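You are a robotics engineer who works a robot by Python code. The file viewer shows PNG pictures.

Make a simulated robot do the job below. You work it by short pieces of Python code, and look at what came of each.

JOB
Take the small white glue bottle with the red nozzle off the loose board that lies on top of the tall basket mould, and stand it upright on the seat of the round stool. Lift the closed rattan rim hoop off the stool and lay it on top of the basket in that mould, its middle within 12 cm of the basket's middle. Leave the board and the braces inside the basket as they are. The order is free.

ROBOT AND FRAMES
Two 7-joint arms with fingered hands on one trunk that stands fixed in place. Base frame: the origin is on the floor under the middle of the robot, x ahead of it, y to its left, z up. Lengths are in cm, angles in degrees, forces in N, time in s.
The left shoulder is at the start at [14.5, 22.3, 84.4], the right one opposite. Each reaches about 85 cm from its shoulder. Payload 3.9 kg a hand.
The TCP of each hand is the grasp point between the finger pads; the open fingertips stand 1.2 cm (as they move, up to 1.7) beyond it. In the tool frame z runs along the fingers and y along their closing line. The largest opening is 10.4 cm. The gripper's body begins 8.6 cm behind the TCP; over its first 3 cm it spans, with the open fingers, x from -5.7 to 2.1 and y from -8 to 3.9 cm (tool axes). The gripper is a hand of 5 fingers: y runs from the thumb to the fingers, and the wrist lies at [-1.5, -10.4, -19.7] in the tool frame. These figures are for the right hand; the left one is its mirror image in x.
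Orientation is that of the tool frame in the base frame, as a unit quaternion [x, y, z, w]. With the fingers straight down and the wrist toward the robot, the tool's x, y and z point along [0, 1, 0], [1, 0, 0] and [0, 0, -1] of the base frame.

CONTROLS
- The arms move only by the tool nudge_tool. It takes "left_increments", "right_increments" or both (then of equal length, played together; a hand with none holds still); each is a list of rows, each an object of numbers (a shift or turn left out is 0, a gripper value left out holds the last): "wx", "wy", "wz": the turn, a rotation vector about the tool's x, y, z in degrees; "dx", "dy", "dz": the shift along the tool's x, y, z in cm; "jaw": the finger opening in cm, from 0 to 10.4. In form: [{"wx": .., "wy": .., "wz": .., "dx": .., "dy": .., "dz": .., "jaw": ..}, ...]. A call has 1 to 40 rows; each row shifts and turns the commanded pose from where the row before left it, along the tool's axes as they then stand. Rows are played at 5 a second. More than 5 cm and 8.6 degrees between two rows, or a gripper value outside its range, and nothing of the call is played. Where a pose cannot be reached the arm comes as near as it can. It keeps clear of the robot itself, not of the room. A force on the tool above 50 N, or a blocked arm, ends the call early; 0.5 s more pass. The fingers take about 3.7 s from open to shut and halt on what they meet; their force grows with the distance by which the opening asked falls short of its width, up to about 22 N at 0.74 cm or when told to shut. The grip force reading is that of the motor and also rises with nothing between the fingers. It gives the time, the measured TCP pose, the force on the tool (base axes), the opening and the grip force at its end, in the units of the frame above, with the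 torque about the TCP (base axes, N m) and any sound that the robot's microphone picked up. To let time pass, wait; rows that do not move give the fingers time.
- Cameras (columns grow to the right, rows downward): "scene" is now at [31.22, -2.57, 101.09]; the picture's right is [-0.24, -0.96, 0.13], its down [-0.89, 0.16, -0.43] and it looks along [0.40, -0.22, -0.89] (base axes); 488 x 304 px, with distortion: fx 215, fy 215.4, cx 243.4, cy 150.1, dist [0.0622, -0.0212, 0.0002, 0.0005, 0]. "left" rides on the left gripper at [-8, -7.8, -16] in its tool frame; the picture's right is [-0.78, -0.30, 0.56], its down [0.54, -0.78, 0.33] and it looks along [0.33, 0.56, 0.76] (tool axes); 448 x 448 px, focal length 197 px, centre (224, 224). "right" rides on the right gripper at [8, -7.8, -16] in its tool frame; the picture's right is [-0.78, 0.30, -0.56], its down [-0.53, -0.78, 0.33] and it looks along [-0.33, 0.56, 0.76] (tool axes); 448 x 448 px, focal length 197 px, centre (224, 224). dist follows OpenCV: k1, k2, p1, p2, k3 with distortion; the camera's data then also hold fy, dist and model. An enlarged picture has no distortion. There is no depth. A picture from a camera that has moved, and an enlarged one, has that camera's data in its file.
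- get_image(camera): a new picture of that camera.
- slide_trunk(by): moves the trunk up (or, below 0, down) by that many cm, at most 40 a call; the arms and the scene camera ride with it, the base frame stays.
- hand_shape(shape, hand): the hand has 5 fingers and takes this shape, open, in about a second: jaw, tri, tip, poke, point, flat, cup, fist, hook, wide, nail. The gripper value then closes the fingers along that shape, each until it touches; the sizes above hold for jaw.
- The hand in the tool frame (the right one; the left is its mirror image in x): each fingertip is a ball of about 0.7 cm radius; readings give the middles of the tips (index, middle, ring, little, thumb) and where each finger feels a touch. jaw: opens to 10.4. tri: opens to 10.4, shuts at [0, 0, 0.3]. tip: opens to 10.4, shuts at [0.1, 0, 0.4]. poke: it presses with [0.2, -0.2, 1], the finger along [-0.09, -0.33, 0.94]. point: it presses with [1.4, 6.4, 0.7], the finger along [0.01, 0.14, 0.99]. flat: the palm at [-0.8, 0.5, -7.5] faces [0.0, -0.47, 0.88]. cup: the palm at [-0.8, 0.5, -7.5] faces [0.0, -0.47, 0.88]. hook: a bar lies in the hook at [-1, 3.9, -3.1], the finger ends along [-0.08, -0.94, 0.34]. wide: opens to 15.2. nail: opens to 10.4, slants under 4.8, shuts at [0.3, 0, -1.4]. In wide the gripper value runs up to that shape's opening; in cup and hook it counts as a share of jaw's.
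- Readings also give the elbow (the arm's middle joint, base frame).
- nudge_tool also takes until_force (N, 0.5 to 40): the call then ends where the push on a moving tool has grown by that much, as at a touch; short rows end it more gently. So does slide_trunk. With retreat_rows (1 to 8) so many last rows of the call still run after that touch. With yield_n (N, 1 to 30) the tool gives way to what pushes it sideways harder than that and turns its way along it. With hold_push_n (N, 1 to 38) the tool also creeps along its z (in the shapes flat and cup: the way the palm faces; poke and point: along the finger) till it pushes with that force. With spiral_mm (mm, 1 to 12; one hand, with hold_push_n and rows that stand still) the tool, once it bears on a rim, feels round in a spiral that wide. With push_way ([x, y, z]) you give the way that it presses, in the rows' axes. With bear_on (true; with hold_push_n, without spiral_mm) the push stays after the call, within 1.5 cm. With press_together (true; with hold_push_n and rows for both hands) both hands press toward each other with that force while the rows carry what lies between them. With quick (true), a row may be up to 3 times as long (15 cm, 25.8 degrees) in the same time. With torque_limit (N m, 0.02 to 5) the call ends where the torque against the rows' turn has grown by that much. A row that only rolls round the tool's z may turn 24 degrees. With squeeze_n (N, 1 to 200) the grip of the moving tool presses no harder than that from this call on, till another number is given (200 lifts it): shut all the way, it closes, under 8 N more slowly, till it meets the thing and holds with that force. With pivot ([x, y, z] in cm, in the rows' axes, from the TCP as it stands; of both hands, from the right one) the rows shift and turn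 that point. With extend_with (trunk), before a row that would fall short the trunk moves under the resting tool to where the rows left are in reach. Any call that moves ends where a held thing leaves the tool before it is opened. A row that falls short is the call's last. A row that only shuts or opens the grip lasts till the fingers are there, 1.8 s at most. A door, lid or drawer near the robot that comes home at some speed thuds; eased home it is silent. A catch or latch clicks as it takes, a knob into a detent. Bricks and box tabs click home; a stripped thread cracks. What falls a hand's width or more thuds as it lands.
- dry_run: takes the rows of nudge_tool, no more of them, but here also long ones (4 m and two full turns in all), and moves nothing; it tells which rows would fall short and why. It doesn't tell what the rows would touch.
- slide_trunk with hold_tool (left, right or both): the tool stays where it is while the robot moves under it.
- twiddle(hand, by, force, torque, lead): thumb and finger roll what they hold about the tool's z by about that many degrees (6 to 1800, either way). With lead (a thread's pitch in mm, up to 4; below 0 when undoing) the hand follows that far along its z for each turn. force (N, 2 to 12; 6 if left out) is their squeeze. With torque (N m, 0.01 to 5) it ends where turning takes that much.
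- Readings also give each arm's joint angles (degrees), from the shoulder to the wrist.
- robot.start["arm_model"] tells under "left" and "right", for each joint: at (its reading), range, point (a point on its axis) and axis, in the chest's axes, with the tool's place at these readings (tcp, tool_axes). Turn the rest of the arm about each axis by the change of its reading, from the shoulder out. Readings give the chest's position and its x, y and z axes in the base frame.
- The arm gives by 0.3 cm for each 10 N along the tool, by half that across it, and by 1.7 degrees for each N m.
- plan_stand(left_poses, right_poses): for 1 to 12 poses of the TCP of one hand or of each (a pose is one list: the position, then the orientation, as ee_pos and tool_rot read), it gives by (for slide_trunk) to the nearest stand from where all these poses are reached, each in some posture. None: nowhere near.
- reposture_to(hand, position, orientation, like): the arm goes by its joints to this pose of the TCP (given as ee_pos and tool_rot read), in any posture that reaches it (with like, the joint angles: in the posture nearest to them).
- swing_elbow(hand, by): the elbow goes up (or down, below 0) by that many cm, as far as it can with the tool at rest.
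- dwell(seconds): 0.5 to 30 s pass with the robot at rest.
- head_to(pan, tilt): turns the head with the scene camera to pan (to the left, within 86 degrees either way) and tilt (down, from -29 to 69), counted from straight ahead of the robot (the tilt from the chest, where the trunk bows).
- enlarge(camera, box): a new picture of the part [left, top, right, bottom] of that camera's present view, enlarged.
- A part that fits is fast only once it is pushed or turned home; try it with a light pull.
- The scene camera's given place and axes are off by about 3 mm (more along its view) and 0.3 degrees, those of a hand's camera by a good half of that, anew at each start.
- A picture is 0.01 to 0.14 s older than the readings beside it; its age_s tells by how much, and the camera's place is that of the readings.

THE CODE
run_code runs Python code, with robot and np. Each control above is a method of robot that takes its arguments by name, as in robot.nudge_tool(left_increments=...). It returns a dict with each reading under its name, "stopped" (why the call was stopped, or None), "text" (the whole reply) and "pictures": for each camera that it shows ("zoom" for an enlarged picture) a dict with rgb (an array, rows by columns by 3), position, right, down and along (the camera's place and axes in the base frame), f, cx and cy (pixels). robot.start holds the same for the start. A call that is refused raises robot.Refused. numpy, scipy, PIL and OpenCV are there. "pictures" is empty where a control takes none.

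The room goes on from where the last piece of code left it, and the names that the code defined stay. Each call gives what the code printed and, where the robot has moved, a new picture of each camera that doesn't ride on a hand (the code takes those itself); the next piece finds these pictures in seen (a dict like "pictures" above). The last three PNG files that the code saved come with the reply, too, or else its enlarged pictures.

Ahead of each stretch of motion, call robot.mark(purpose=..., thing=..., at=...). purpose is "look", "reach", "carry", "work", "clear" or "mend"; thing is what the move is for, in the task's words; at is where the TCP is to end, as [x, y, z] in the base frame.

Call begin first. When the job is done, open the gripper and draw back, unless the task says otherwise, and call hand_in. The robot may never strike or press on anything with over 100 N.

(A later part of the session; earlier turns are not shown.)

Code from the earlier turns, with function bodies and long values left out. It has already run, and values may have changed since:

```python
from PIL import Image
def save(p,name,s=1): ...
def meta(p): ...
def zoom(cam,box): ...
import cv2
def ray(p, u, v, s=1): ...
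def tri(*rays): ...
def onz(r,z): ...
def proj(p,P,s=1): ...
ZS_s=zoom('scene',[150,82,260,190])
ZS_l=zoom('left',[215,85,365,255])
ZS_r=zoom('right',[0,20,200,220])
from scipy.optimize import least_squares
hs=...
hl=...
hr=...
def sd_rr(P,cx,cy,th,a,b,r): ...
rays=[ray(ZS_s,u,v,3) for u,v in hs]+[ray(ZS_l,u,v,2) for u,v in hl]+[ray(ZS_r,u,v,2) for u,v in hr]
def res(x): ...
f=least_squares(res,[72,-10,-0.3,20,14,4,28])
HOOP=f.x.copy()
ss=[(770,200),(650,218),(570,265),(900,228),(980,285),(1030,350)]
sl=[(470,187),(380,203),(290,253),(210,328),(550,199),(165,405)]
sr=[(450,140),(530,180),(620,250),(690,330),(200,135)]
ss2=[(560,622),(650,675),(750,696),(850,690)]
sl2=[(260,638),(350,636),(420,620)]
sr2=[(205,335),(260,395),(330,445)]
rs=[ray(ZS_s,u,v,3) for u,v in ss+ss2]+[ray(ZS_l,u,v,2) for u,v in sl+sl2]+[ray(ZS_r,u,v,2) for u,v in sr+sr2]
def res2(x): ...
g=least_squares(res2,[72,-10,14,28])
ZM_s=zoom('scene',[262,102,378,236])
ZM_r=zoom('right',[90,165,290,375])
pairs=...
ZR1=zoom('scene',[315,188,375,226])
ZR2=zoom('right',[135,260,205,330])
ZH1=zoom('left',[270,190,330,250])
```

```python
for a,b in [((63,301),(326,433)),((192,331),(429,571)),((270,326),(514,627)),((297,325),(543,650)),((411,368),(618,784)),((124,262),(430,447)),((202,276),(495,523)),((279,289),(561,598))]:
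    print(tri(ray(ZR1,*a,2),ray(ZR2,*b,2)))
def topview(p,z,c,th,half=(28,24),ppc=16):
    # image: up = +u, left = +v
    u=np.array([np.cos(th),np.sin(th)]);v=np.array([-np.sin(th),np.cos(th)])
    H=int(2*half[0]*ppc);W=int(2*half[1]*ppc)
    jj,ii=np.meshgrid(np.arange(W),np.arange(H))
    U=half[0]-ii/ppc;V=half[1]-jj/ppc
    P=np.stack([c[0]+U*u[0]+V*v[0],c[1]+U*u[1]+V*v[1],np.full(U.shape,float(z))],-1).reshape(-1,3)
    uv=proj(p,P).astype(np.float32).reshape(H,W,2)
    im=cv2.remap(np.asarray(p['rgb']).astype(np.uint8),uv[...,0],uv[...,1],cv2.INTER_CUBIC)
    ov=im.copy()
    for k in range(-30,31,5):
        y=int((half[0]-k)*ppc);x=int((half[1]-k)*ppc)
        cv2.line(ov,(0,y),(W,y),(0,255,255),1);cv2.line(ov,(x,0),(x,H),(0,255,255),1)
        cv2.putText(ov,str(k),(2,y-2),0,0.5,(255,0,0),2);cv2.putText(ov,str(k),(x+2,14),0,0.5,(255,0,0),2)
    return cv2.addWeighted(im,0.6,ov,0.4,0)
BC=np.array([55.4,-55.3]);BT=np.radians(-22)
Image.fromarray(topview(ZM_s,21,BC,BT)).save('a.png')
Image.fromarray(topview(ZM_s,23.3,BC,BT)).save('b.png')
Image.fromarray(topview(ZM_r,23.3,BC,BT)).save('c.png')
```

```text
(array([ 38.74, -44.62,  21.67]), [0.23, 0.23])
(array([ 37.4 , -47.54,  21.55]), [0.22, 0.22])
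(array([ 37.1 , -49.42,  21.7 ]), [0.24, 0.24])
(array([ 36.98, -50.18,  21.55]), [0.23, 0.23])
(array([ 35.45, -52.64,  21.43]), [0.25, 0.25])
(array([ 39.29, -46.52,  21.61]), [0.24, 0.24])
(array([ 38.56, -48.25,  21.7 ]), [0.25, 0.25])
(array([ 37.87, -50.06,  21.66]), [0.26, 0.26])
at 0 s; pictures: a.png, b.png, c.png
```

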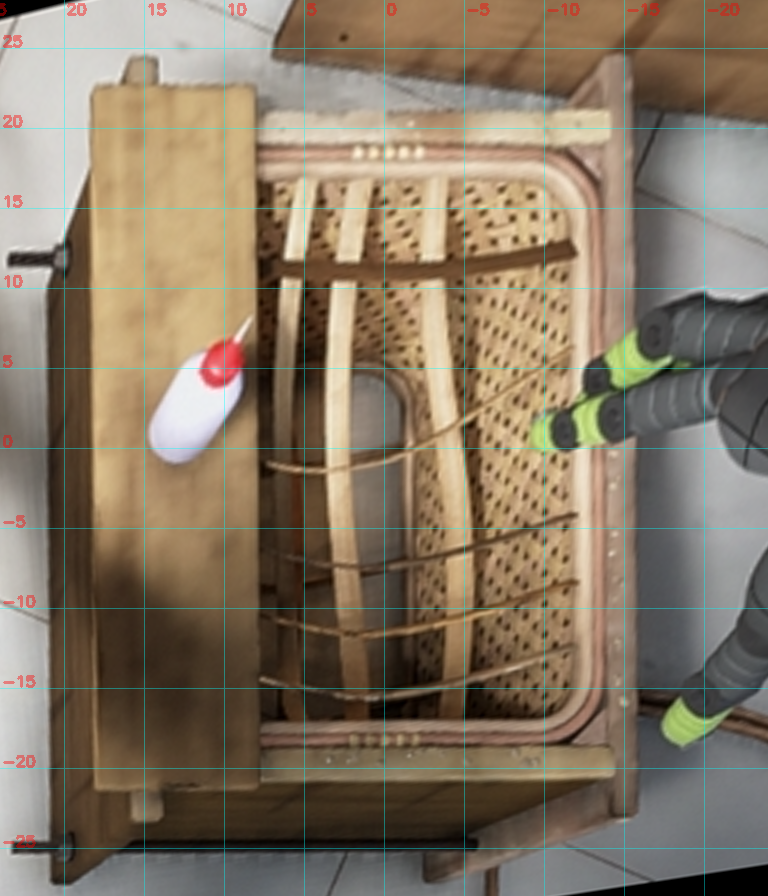

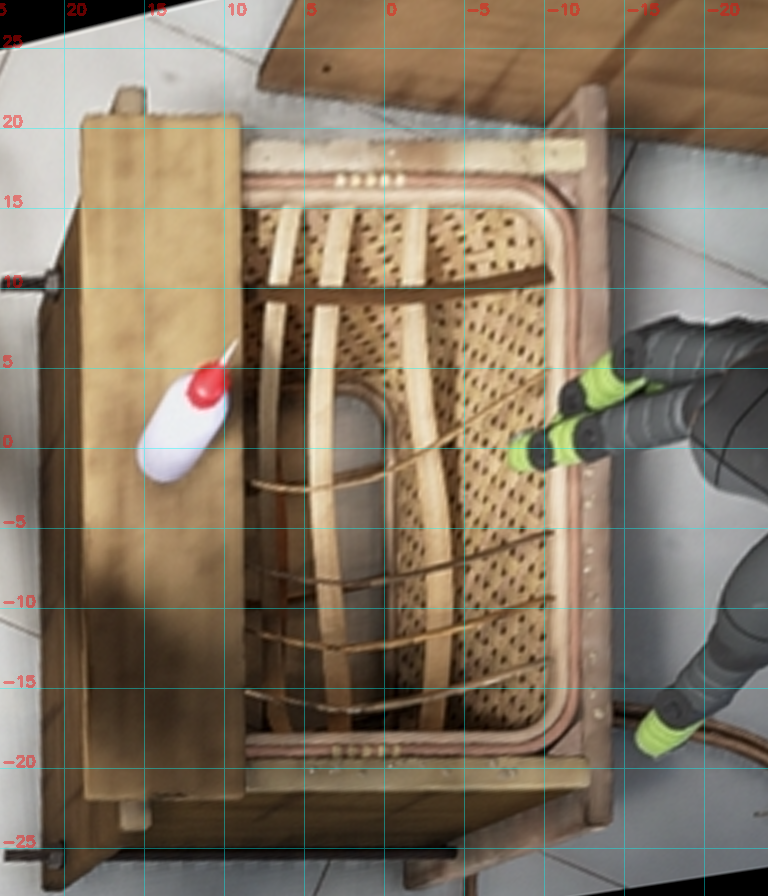

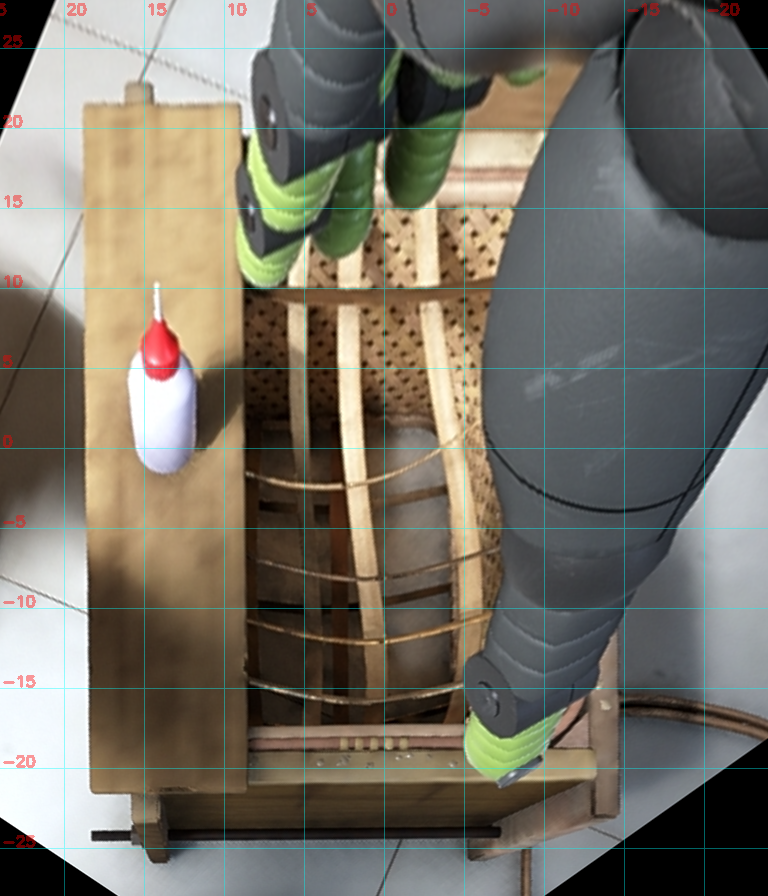

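```python
from scipy.spatial.transform import Rotation as Rot, Slerp
from math import comb
R_DOWN=Rot.from_matrix(np.array([[0,1,0],[1,0,0],[0,0,-1]]).T)
def Rz(d): return Rot.from_euler('z',d,degrees=True)
ST=dict(robot.start)
def upd(r):
    ST.update({k:v for k,v in r.items() if k!='pictures'}); return r
def pose(h): return np.array(ST[h+'_ee_pos'],float),Rot.from_quat(ST[h+'_tool_rot'])
def bez(C,t):
    C=np.array(C,float);n=len(C)-1
    return sum(comb(n,i)*((1-t)**(n-i)*t**i)[:,None]*C[i] for i in range(n+1))
def ease(n,a=0.3):
    t=(np.arange(n)+0.5)/n
    v=np.minimum(1,np.minimum(t,1-t)/a); v=np.sin(v*np.pi/2)
    return np.r_[0,np.cumsum(v)]/v.sum()
def path(p0,R0_,ctrl,R1,n,j0=None,j1=None,rot_end=1.0):
    D=bez([p0]+list(ctrl),np.linspace(0,1,400))
    L=np.r_[0,np.cumsum(np.linalg.norm(np.diff(D,axis=0),axis=1))]
    s=np.clip(ease(n),0,1)
    P=np.stack([np.interp(s*L[-1],L,D[:,k]) for k in range(3)],1)
    Rs=Slerp([0,1],Rot.concatenate([R0_,R1]))(np.clip(s/rot_end,0,1))
    J=None if j1 is None else j0+(j1-j0)*np.clip(np.arange(n+1)/n/0.9,0,1)
    return P,Rs,J
def rows(P,Rs,J=None):
    out=[]
    for i in range(1,len(P)):
        d=Rs[i-1].inv().apply(P[i]-P[i-1]);w=(Rs[i-1].inv()*Rs[i]).as_rotvec(degrees=True)
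        r=dict(dx=d[0],dy=d[1],dz=d[2],wx=w[0],wy=w[1],wz=w[2])
        if J is not None: r['jaw']=min(10.4,J[i])
        out.append({k:round(float(v),4) for k,v in r.items()})
    return out
def mx(rw): return max(np.linalg.norm([r['dx'],r['dy'],r['dz']]) for r in rw),max(np.linalg.norm([r['wx'],r['wy'],r['wz']]) for r in rw)
hu=np.array([np.cos(HOOP[2]),np.sin(HOOP[2]),0]);hv=np.array([-hu[1],hu[0],0])
G=np.array([HOOP[0],HOOP[1],HOOP[6]])-HOOP[3]*hu+0.2*hv
RG=Rz(np.degrees(HOOP[2]))*R_DOWN
print(G)
pre=G+[0,0,6]
rr=rows(*path(*pose('right'),[pre+[-2,-4,11],pre],RG,18,10.4,3.6))
ll=rows(*path(*pose('left'),[[45,29,56]],Rz(-28)*R_DOWN,14))+[{} for _ in range(4)]
ll=[r if r else dict(dx=0,dy=0,dz=0,wx=0,wy=0,wz=0) for r in ll]
print(mx(rr),mx(ll))
print(robot.dry_run(right_increments=rr,left_increments=ll)['text'])
bu=np.array([np.cos(BT),np.sin(BT),0]);bv=np.array([-bu[1],bu[0],0]);B3=np.r_[BC,0]
PL=B3+(-0.6-17.6)*bu-1.6*bv+[0,0,22.9]
def tiltR(yaw,phi): return Rz(yaw)*R_DOWN*Rot.from_euler('y',phi,degrees=True)
print(tiltR(0,25).as_matrix().round(2))
poses=[list(G)+list(RG.as_quat()),list(PL)+list((Rz(-22)*R_DOWN).as_quat()),[60.1,-42.4,27.5]+list(tiltR(-22,25).as_quat()),[72.4,-9.2,34.5]+list(tiltR(0,25).as_quat())]
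print(robot.plan_stand(right_poses=[[float(x) for x in p] for p in poses])['text'])
```

```text
[56.13339879 -2.94295206 30.67918233]
(np.float64(3.27619291556526), np.float64(1.4262)) (np.float64(2.618709540976242), np.float64(2.5508875043796033))
left hand would fall short: row 6, 7, 8, 9, 10, 11, 12, 13 (row 6: joint 4 at its end (1 is at the shoulder); short by 1.7 cm and 2.0 degrees; another posture of the arm reaches the last pose; with extend_with the robot looks for a place from which the rows are in reach)
right hand would fall short: row 5 (row 5: joint 4 at its end (1 is at the shoulder); short by 2.1 cm and 1.0 degrees; the last pose is in reach with the trunk moved by 5.0 cm; with extend_with the robot looks for a place from which the rows are in reach)
left fingertips at the last pose, as now bent (base frame): [[49.8, 25.8, 55.8], [50.7, 27.3, 55.7], [51.5, 28.7, 56.1], [52.0, 30.2, 58.0], [39.7, 31.8, 55.9]]
right fingertips at the last pose, as now bent (base frame): [[61.8, -4.5, 36.4], [61.3, -6.1, 36.3], [60.7, -7.7, 36.7], [60.0, -9.0, 38.6], [50.6, -1.0, 36.5]]
[[ 0.    1.    0.  ]
 [ 0.91  0.    0.42]
 [ 0.42  0.   -0.91]]
by: 0.0
at 0 s; pictures: scene
```

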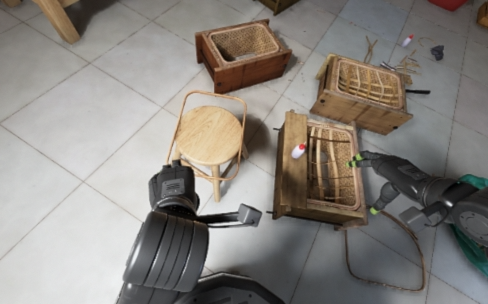

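```python
Z0=dict(dx=0,dy=0,dz=0,wx=0,wy=0,wz=0)
rr=rows(*path(*pose('right'),[[50,-28,50],pre+[0,-2,10],pre],RG,18,10.4,3.6))
ll=rows(*path(*pose('left'),[[52,12,53],[52,31,52]],Rz(-25)*R_DOWN,14))+[dict(Z0) for _ in range(4)]
print(mx(rr),mx(ll))
print(robot.dry_run(right_increments=rr,left_increments=ll)['text'])
```

```text
(np.float64(3.3245705963327055), np.float64(1.4262)) (np.float64(2.9527506718312675), np.float64(2.2775975895666907))
every row is in reach
left fingertips at the last pose, as now bent (base frame): [[57.0, 28.1, 51.8], [57.8, 29.6, 51.7], [58.6, 31.1, 52.1], [58.9, 32.6, 54.0], [46.6, 33.6, 51.9]]
right fingertips at the last pose, as now bent (base frame): [[61.8, -4.5, 36.3], [61.3, -6.1, 36.2], [60.7, -7.7, 36.6], [60.0, -9.0, 38.5], [50.6, -1.0, 36.4]]
at 0 s; pictures: scene
```

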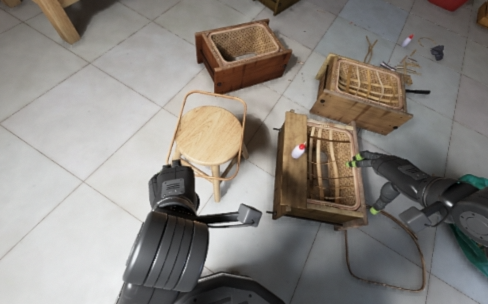

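```python
def fl(v): return [round(float(x),2) for x in v]
robot.mark(purpose='reach',thing='closed rattan rim hoop',at=fl(G))
r=upd(robot.nudge_tool(right_increments=rr,left_increments=ll));print(r['text'])
R1=robot.get_image(camera='right')['pictures']['right'];L1=robot.get_image(camera='left')['pictures']['left']
def hoop_pts(x,n=12):
    cx,cy,th,a,b,r,z=x;pts=[]
    for k,(su,sv) in enumerate([(1,1),(-1,1),(-1,-1),(1,-1)]):
        for t in np.linspace(0,np.pi/2,n)+k*np.pi/2: pts.append((su*(a-r)+r*np.cos(t),sv*(b-r)+r*np.sin(t)))
    pts=np.array(pts+[pts[0]]);L=np.r_[0,np.cumsum(np.linalg.norm(np.diff(pts,axis=0),axis=1))];s=np.linspace(0,L[-1],110,endpoint=False)
    u=np.interp(s,L,pts[:,0]);v=np.interp(s,L,pts[:,1])
    return np.stack([cx+u*np.cos(th)-v*np.sin(th),cy+u*np.sin(th)+v*np.cos(th),np.full(len(u),z)],1)
def overlay(p,P,name,s=2,extra=None):
    im=np.array(Image.fromarray(np.asarray(p['rgb']).astype(np.uint8)).resize((p['rgb'].shape[1]*s,p['rgb'].shape[0]*s),Image.LANCZOS))
    for u,v in proj(p,P,s): cv2.circle(im,(int(round(u)),int(round(v))),2,(0,0,255),-1)
    if extra is not None:
        for u,v in proj(p,extra,s): cv2.circle(im,(int(round(u)),int(round(v))),3,(255,0,0),-1)
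    Image.fromarray(im).save(name)
overlay(R1,hoop_pts(HOOP),'a.png',extra=np.array([G,pose('right')[0]]));overlay(L1,hoop_pts(HOOP),'b.png',extra=np.array([G,pose('right')[0]]))
```

```text
time: 5.0
left_ee_pos: [51.96, 31.03, 52.1]
left_tool_rot: [0.842, 0.539, -0.002, 0.004]
left_force: [1.1, -0.7, -0.6]
left_torque: [-0.01, 0.0, 0.01]
left_finger_gap: 10.36
left_grasp_force: 0.1
left_shape: jaw
left_fingertips: [[-0.49, 5.9, 0.29], [1.1, 5.9, 0.42], [2.82, 5.97, 0.04], [4.32, 5.65, -1.91], [0.1, -5.86, 0.17]]
left_joint angles: [27.3, 42.7, 5.5, 122.0, 51.9, -77.6, -5.1]
left_elbow: [16.16, 44.49, 60.35]
right_ee_pos: [55.97, -3.03, 36.7]
right_tool_rot: [0.82, 0.572, 0.0, -0.002]
right_force: [-0.1, -0.2, 0.6]
right_torque: [-0.01, -0.02, -0.02]
right_finger_gap: 3.4
right_grasp_force: 0.0
right_shape: jaw
right_fingertips: [[0.57, 2.52, 0.37], [-1.08, 2.44, 0.38], [-2.68, 2.62, 0.07], [-4.32, 2.82, -1.22], [-0.05, -2.58, 0.25]]
right_joint angles: [44.2, 2.7, -45.4, 91.6, -20.6, -84.6, 65.1]
right_elbow: [24.62, -22.5, 53.2]
left joints allow a turn about the tool's z of: [190.0, -130.0]
right joints allow a turn about the tool's z of: [50.0, -230.0]
trunk travel left (down, up): [-1.3, 37.9]
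chest position: [11.16, 0.13, 86.16]
chest axes: [[0.8748, -0.0007, -0.4846], [0.0, 1.0, -0.0015], [0.4846, 0.0013, 0.8748]]
head pan, tilt: [-15.8, 36.0]
at 5 s; pictures: scene, a.png, b.png
```

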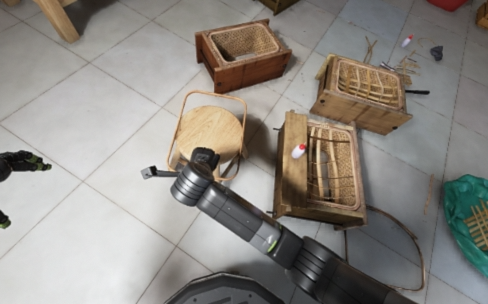

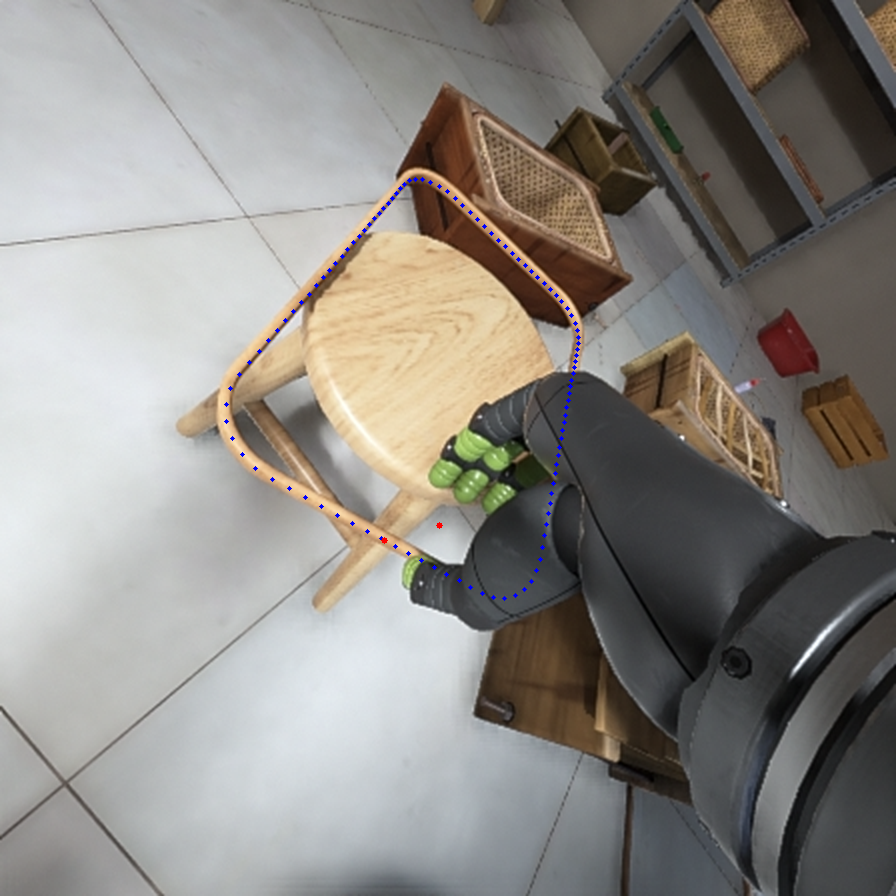

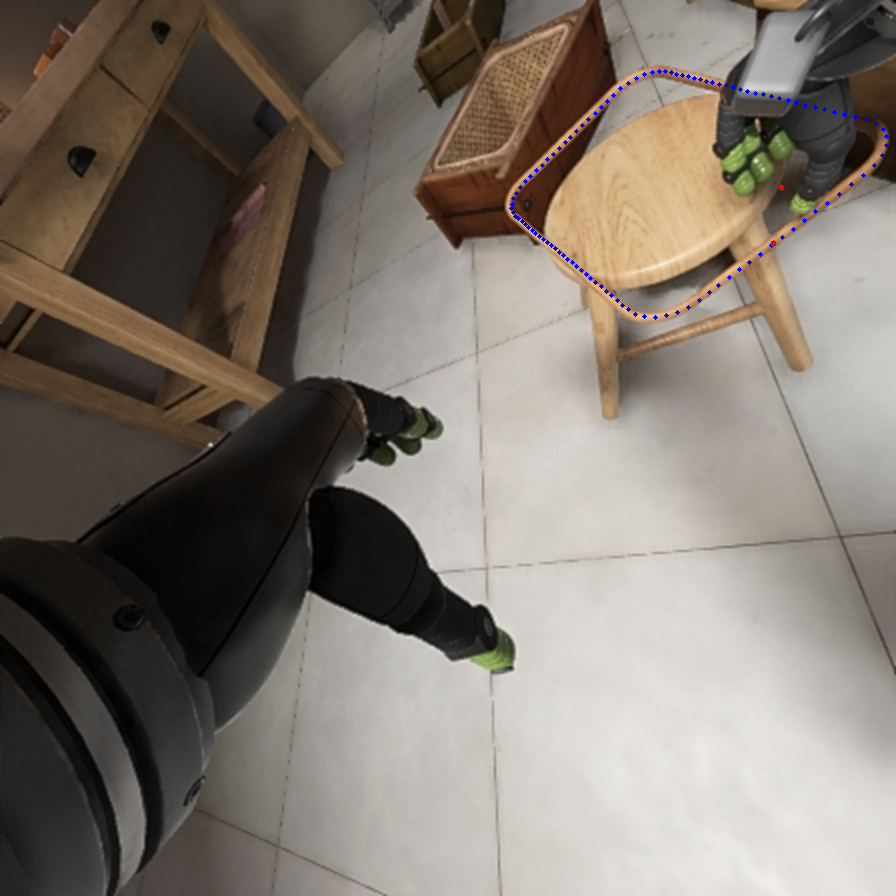

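```python
ZA=zoom('right',[100,75,320,295]);ZB=zoom('left',[245,10,448,213]);ZC=zoom('left',[345,45,435,135])
save(ZA,'a.png',2);save(ZB,'b.png',2);save(ZC,'c.png',2)
```

```text
at 5 s; pictures: a.png, b.png, c.png
```

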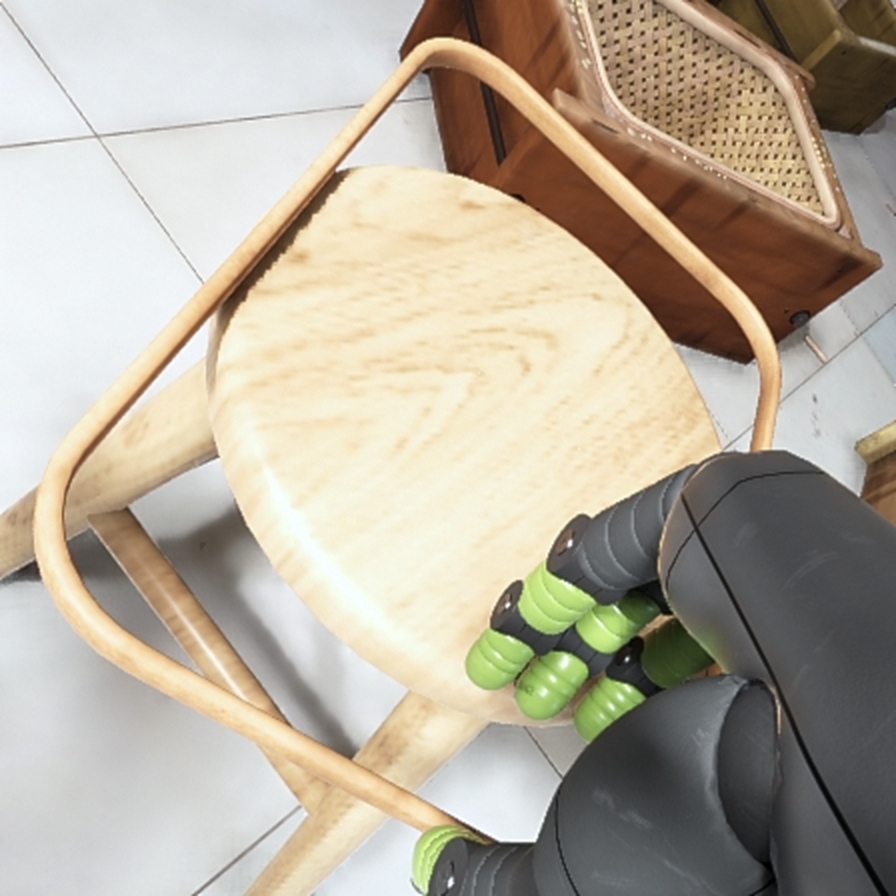

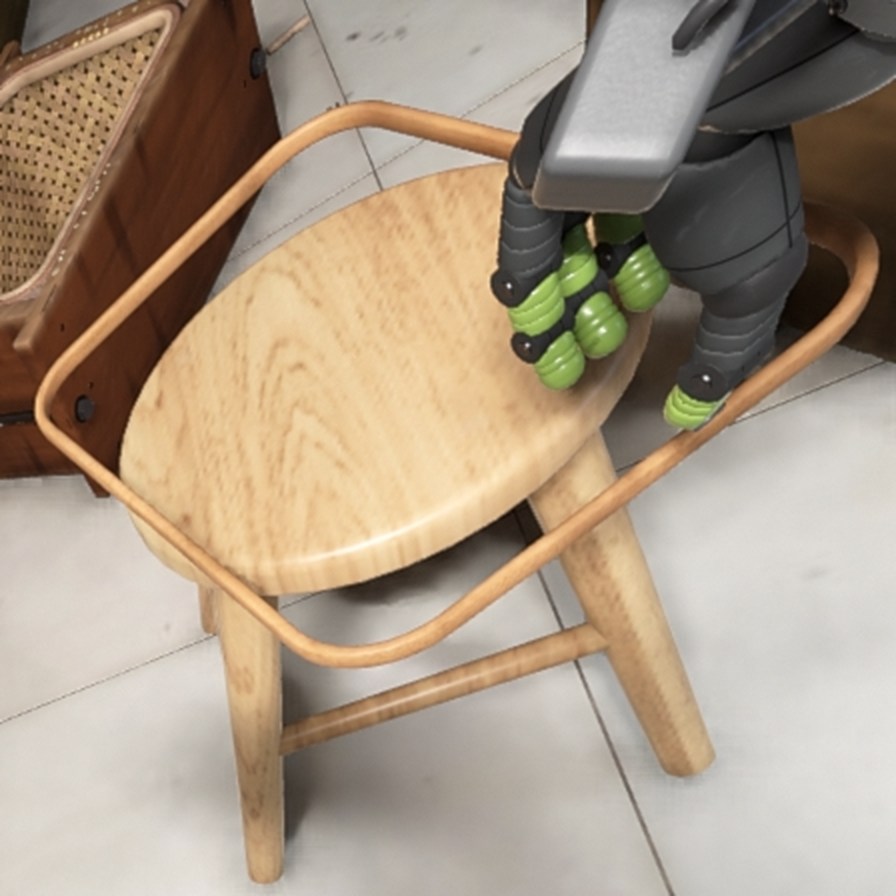

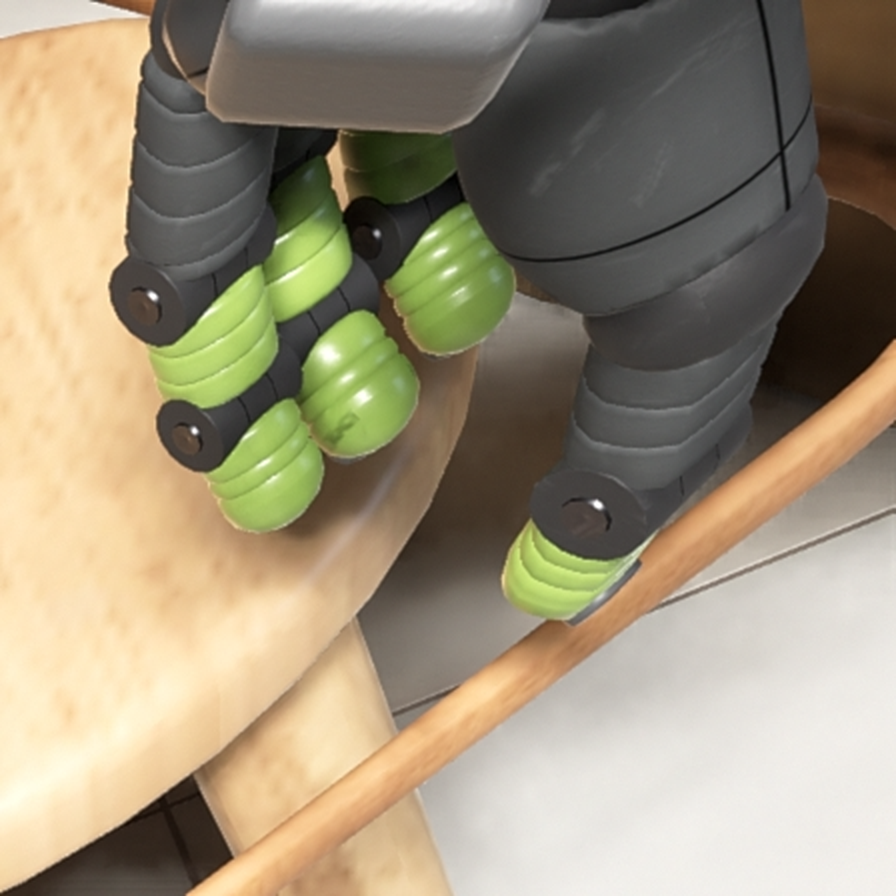

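```python
ha=[(437,52),(490,72),(560,132),(640,207),(720,286),(762,345),(768,400),(385,97),(320,170),(250,253),(170,340),(100,421),(55,490),(52,550),(85,616),(150,668),(230,711),(310,756),(380,793),(425,816)]
hb=[(360,114),(440,128),(505,145),(290,148),(220,213),(140,289),(70,360),(44,410),(90,466),(160,526),(240,592),(300,644),(355,657),(420,639),(490,592),(570,532),(650,471),(760,388),(830,330),(865,270)]
def refine(p,pts,s,halfw=22):
    return [ray(p,u,v,s) for u,v in pts]
sets={'s':refine(ZS_s,hs,3),'l0':refine(ZS_l,hl,2),'r0':refine(ZS_r,hr,2),'r1':refine(ZA,ha,2),'l1':refine(ZB,hb,2)}
for keys in (['s','l0','r0','r1','l1'],['r0','r1'],['l0','l1'],['l0','r0','r1','l1']):
    rays=sum((sets[k] for k in keys),[])
    f=least_squares(res,HOOP);x=f.x
    print(keys,x.round(2),np.degrees(x[2]).round(1),f.fun.std().round(3),(x[:2]-x[3]*np.array([np.cos(x[2]),np.sin(x[2])])).round(2))
HOOP=f.x.copy()
p,Rr=pose('right');tips=p+Rr.apply(np.array(ST['right_fingertips']))
overlay(ZC,hoop_pts(HOOP),'a.png',extra=tips);overlay(ZA,hoop_pts(HOOP),'b.png',extra=tips)
```

```text
['s', 'l0', 'r0', 'r1', 'l1'] [72.71 -9.11 -0.35 17.62 12.12  4.53 30.66] -20.0 0.156 [56.15 -3.08]
['r0', 'r1'] [72.88 -9.21 -0.35 17.77 12.17  4.64 30.59] -19.9 0.087 [56.18 -3.16]
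['l0', 'l1'] [72.78 -8.98 -0.35 17.6  12.1   4.55 30.64] -20.1 0.07 [56.25 -2.93]
['l0', 'r0', 'r1', 'l1'] [72.89 -9.11 -0.35 17.71 12.14  4.58 30.56] -20.0 0.118 [56.25 -3.05]
at 5 s; pictures: a.png, b.png
```

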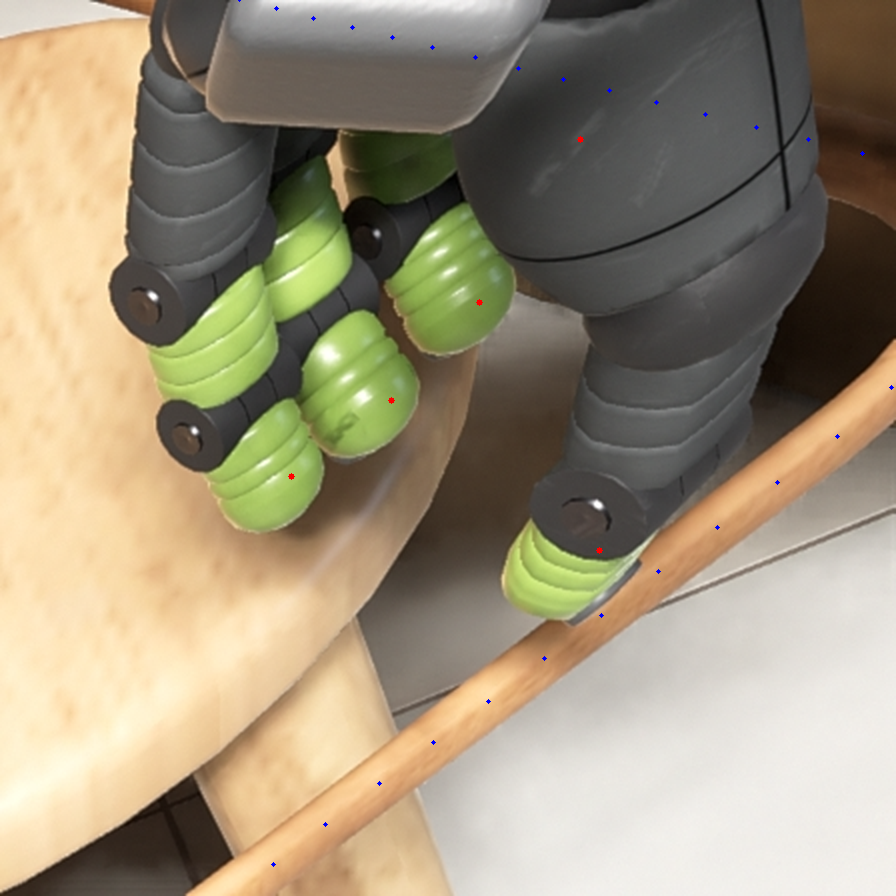

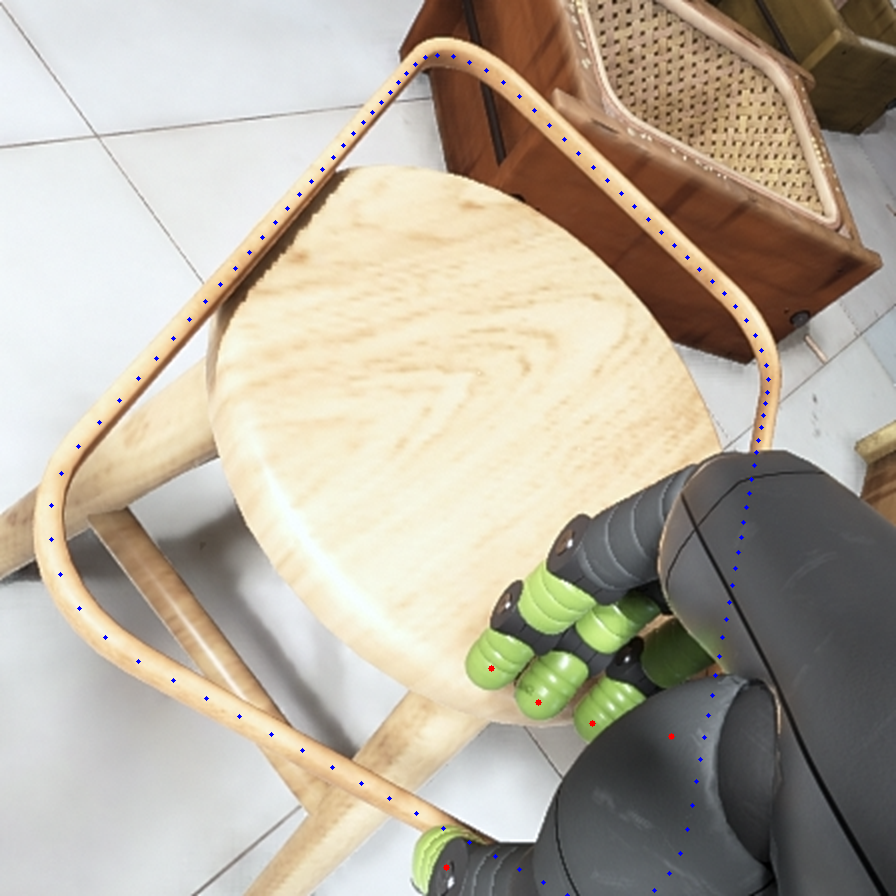

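```python
G=np.array([56.25,-3.0,30.72]);RG=Rz(-20)*R_DOWN
robot.mark(purpose='reach',thing='closed rattan rim hoop',at=fl(G))
rr=rows(*path(*pose('right'),[G],RG,6,3.6,2.6))
rr+= [dict(Z0),dict(Z0,jaw=0),dict(Z0),dict(Z0)]
r=upd(robot.nudge_tool(right_increments=rr));print(r['text'])
ZA=zoom('right',[100,75,320,295]);ZB=zoom('left',[245,10,448,213]);ZC=zoom('right',[180,225,260,305])
overlay(ZA,hoop_pts(HOOP),'a.png');overlay(ZB,hoop_pts(HOOP),'b.png');save(ZC,'c.png',2)
```

```text
time: 8.3
left_ee_pos: [51.97, 31.04, 52.1]
left_tool_rot: [0.842, 0.539, -0.001, 0.004]
left_force: [0.3, 0.1, 0.4]
left_mean force: [0.03, 0.02, 0.02]
left_torque: [0.01, 0.0, -0.02]
left_finger_gap: 10.36
left_grasp_force: 0.0
left_shape: jaw
left_fingertips: [[-0.49, 5.9, 0.29], [1.1, 5.9, 0.42], [2.82, 5.97, 0.04], [4.32, 5.65, -1.91], [0.1, -5.86, 0.17]]
left_joint angles: [27.2, 42.6, 5.5, 121.9, 51.8, -77.6, -5.2]
left_elbow: [15.92, 44.37, 60.42]
right_ee_pos: [56.46, -3.0, 30.69]
right_tool_rot: [0.818, 0.576, 0.002, 0.002]
right_force: [0.4, 0.5, 0.5]
right_mean force: [0.2, 0.05, 0.16]
right_torque: [0.01, -0.02, 0.01]
right_finger_gap: 0.04
right_grasp_force: 22.4
right_shape: jaw
right_fingertips: [[0.25, 0.83, 0.39], [-1.05, 0.48, 0.25], [-2.74, 0.23, -0.13], [-4.34, 0.34, -1.16], [0.18, -0.8, 0.15]]
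right_touch: [[0.34, 0.38, 0.41], [-0.95, 0.07, 0.32], [-2.6, -0.37, -0.08], -, [-0.01, -0.41, 0.27]]
right_joint angles: [43.8, 2.3, -46.9, 80.1, -22.4, -74.0, 70.5]
right_elbow: [24.31, -22.24, 53.2]
right joints allow a turn about the tool's z of: [50.0, -160.0]
trunk travel left (down, up): [-1.3, 37.9]
chest position: [11.14, 0.13, 86.2]
chest axes: [[0.8751, -0.0007, -0.4839], [0.0, 1.0, -0.0015], [0.4839, 0.0013, 0.8751]]
head pan, tilt: [-15.8, 36.0]
at 8 s; pictures: scene, a.png, b.png, c.png
```

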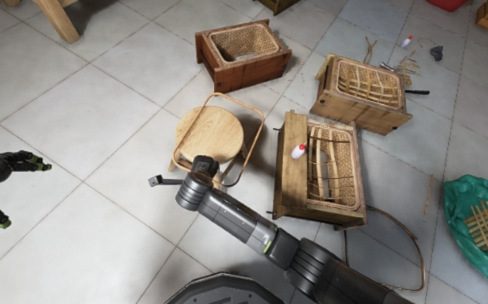

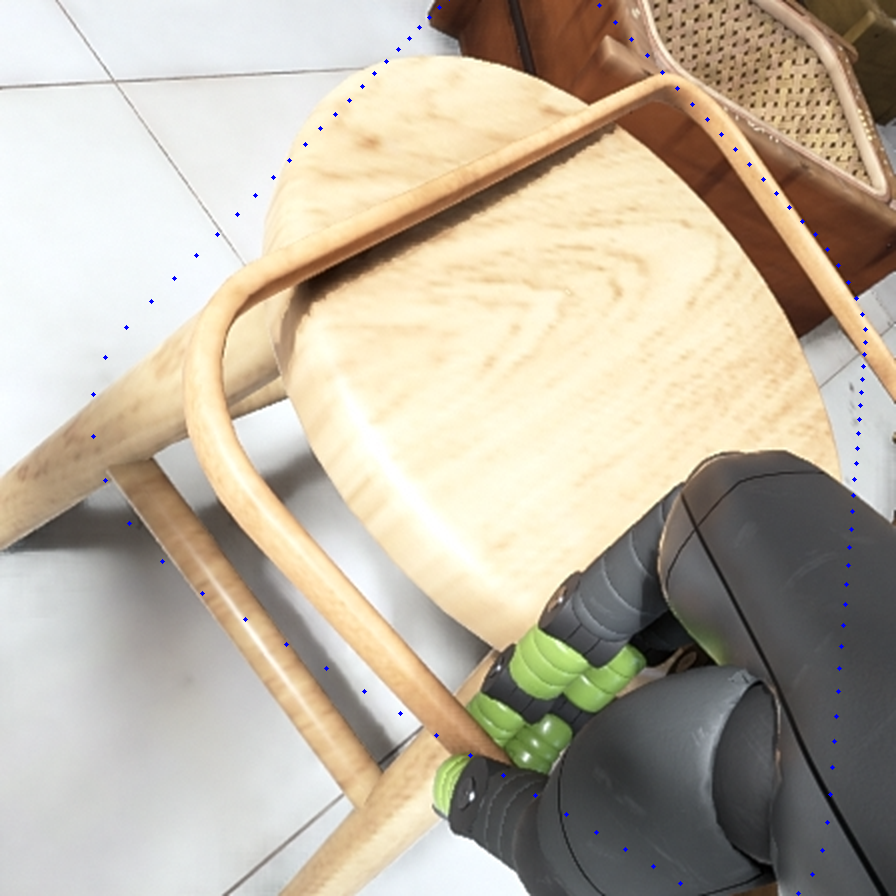

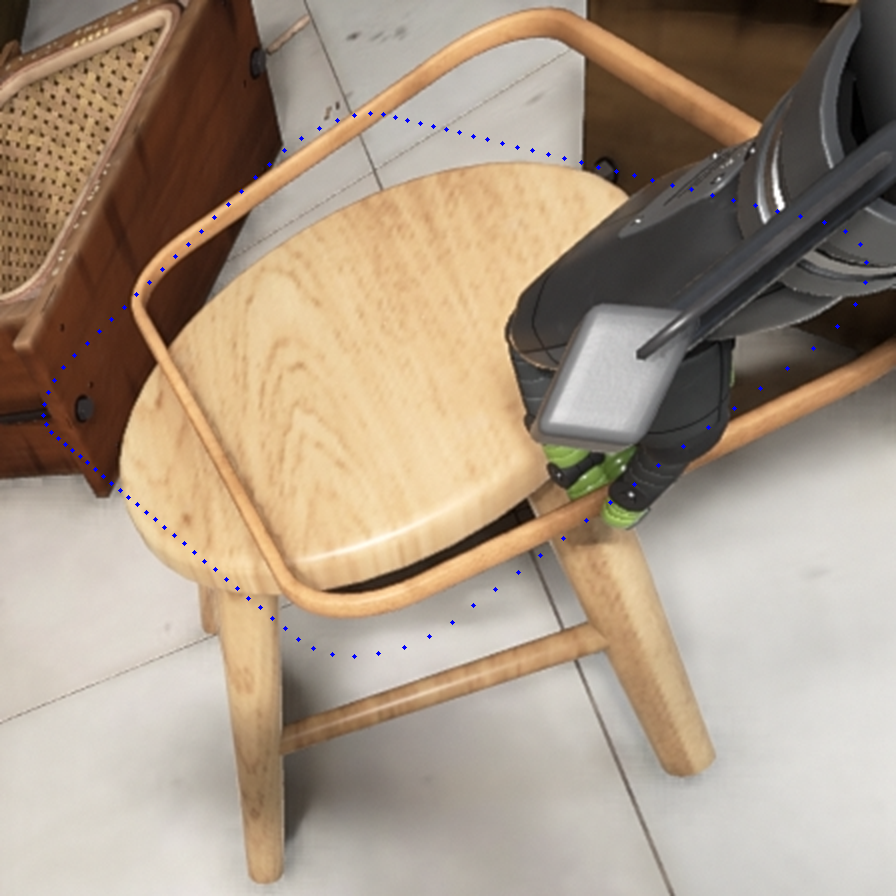

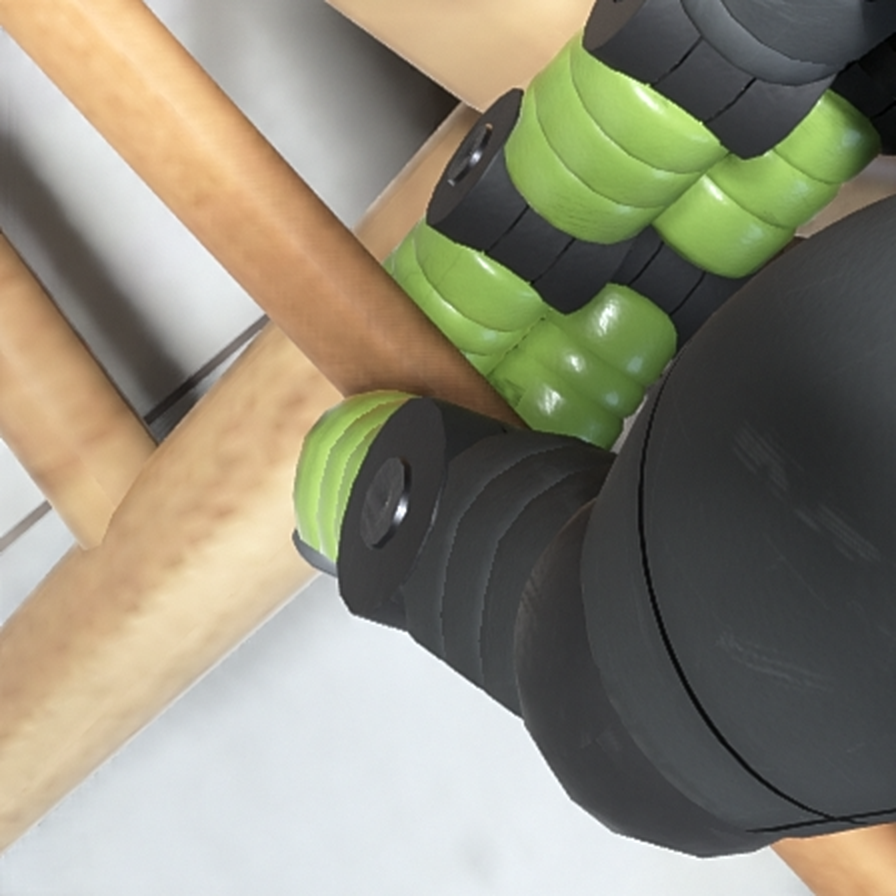

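```python
ZA0,ZB0=ZA,ZB;POSE0=pose('right')
p,Rr=pose('right')
T=p+[-0.5,-0.5,8]
robot.mark(purpose='carry',thing='closed rattan rim hoop',at=fl(T))
rr=rows(*path(p,Rr,[T],Rr,7))
r=upd(robot.nudge_tool(right_increments=rr))
def brief(r,h='right'):
    for k in r:
        if k in('time','stopped') or k.startswith(h) or 'sound' in k: print(k,r[k])
brief(r)
ZA=zoom('right',[100,60,400,360]);ZB=zoom('left',[228,0,448,220]);ZS=zoom('scene',[150,70,310,200])
save(ZA,'a.png',2);save(ZB,'b.png',2);save(ZS,'c.png',3)
```

```text
stopped None
time 10.1
right_ee_pos [55.85, -3.58, 38.71]
right_tool_rot [0.818, 0.575, -0.002, 0.003]
right_force [0.2, -0.1, 0.3]
right_torque [0.02, 0.06, 0.02]
right_finger_gap 0.07
right_grasp_force 21.9
right_shape jaw
right_fingertips [[0.8, 0.74, 0.52], [-1.09, 0.64, 0.38], [-2.87, 0.48, 0.12], [-4.34, 0.34, -1.16], [0.18, -0.8, 0.15]]
right_touch [[0.87, 0.31, 0.45], [-0.98, 0.13, 0.29], [-2.68, -0.08, 0.02], None, [0.21, -0.39, 0.33]]
right_joint angles [44.7, 3.7, -45.5, 95.4, -19.9, -87.9, 63.4]
right_elbow [24.88, -23.15, 53.16]
right joints allow a turn about the tool's z of [60.0, -240.0]
at 10 s; pictures: scene, a.png, b.png, c.png
```

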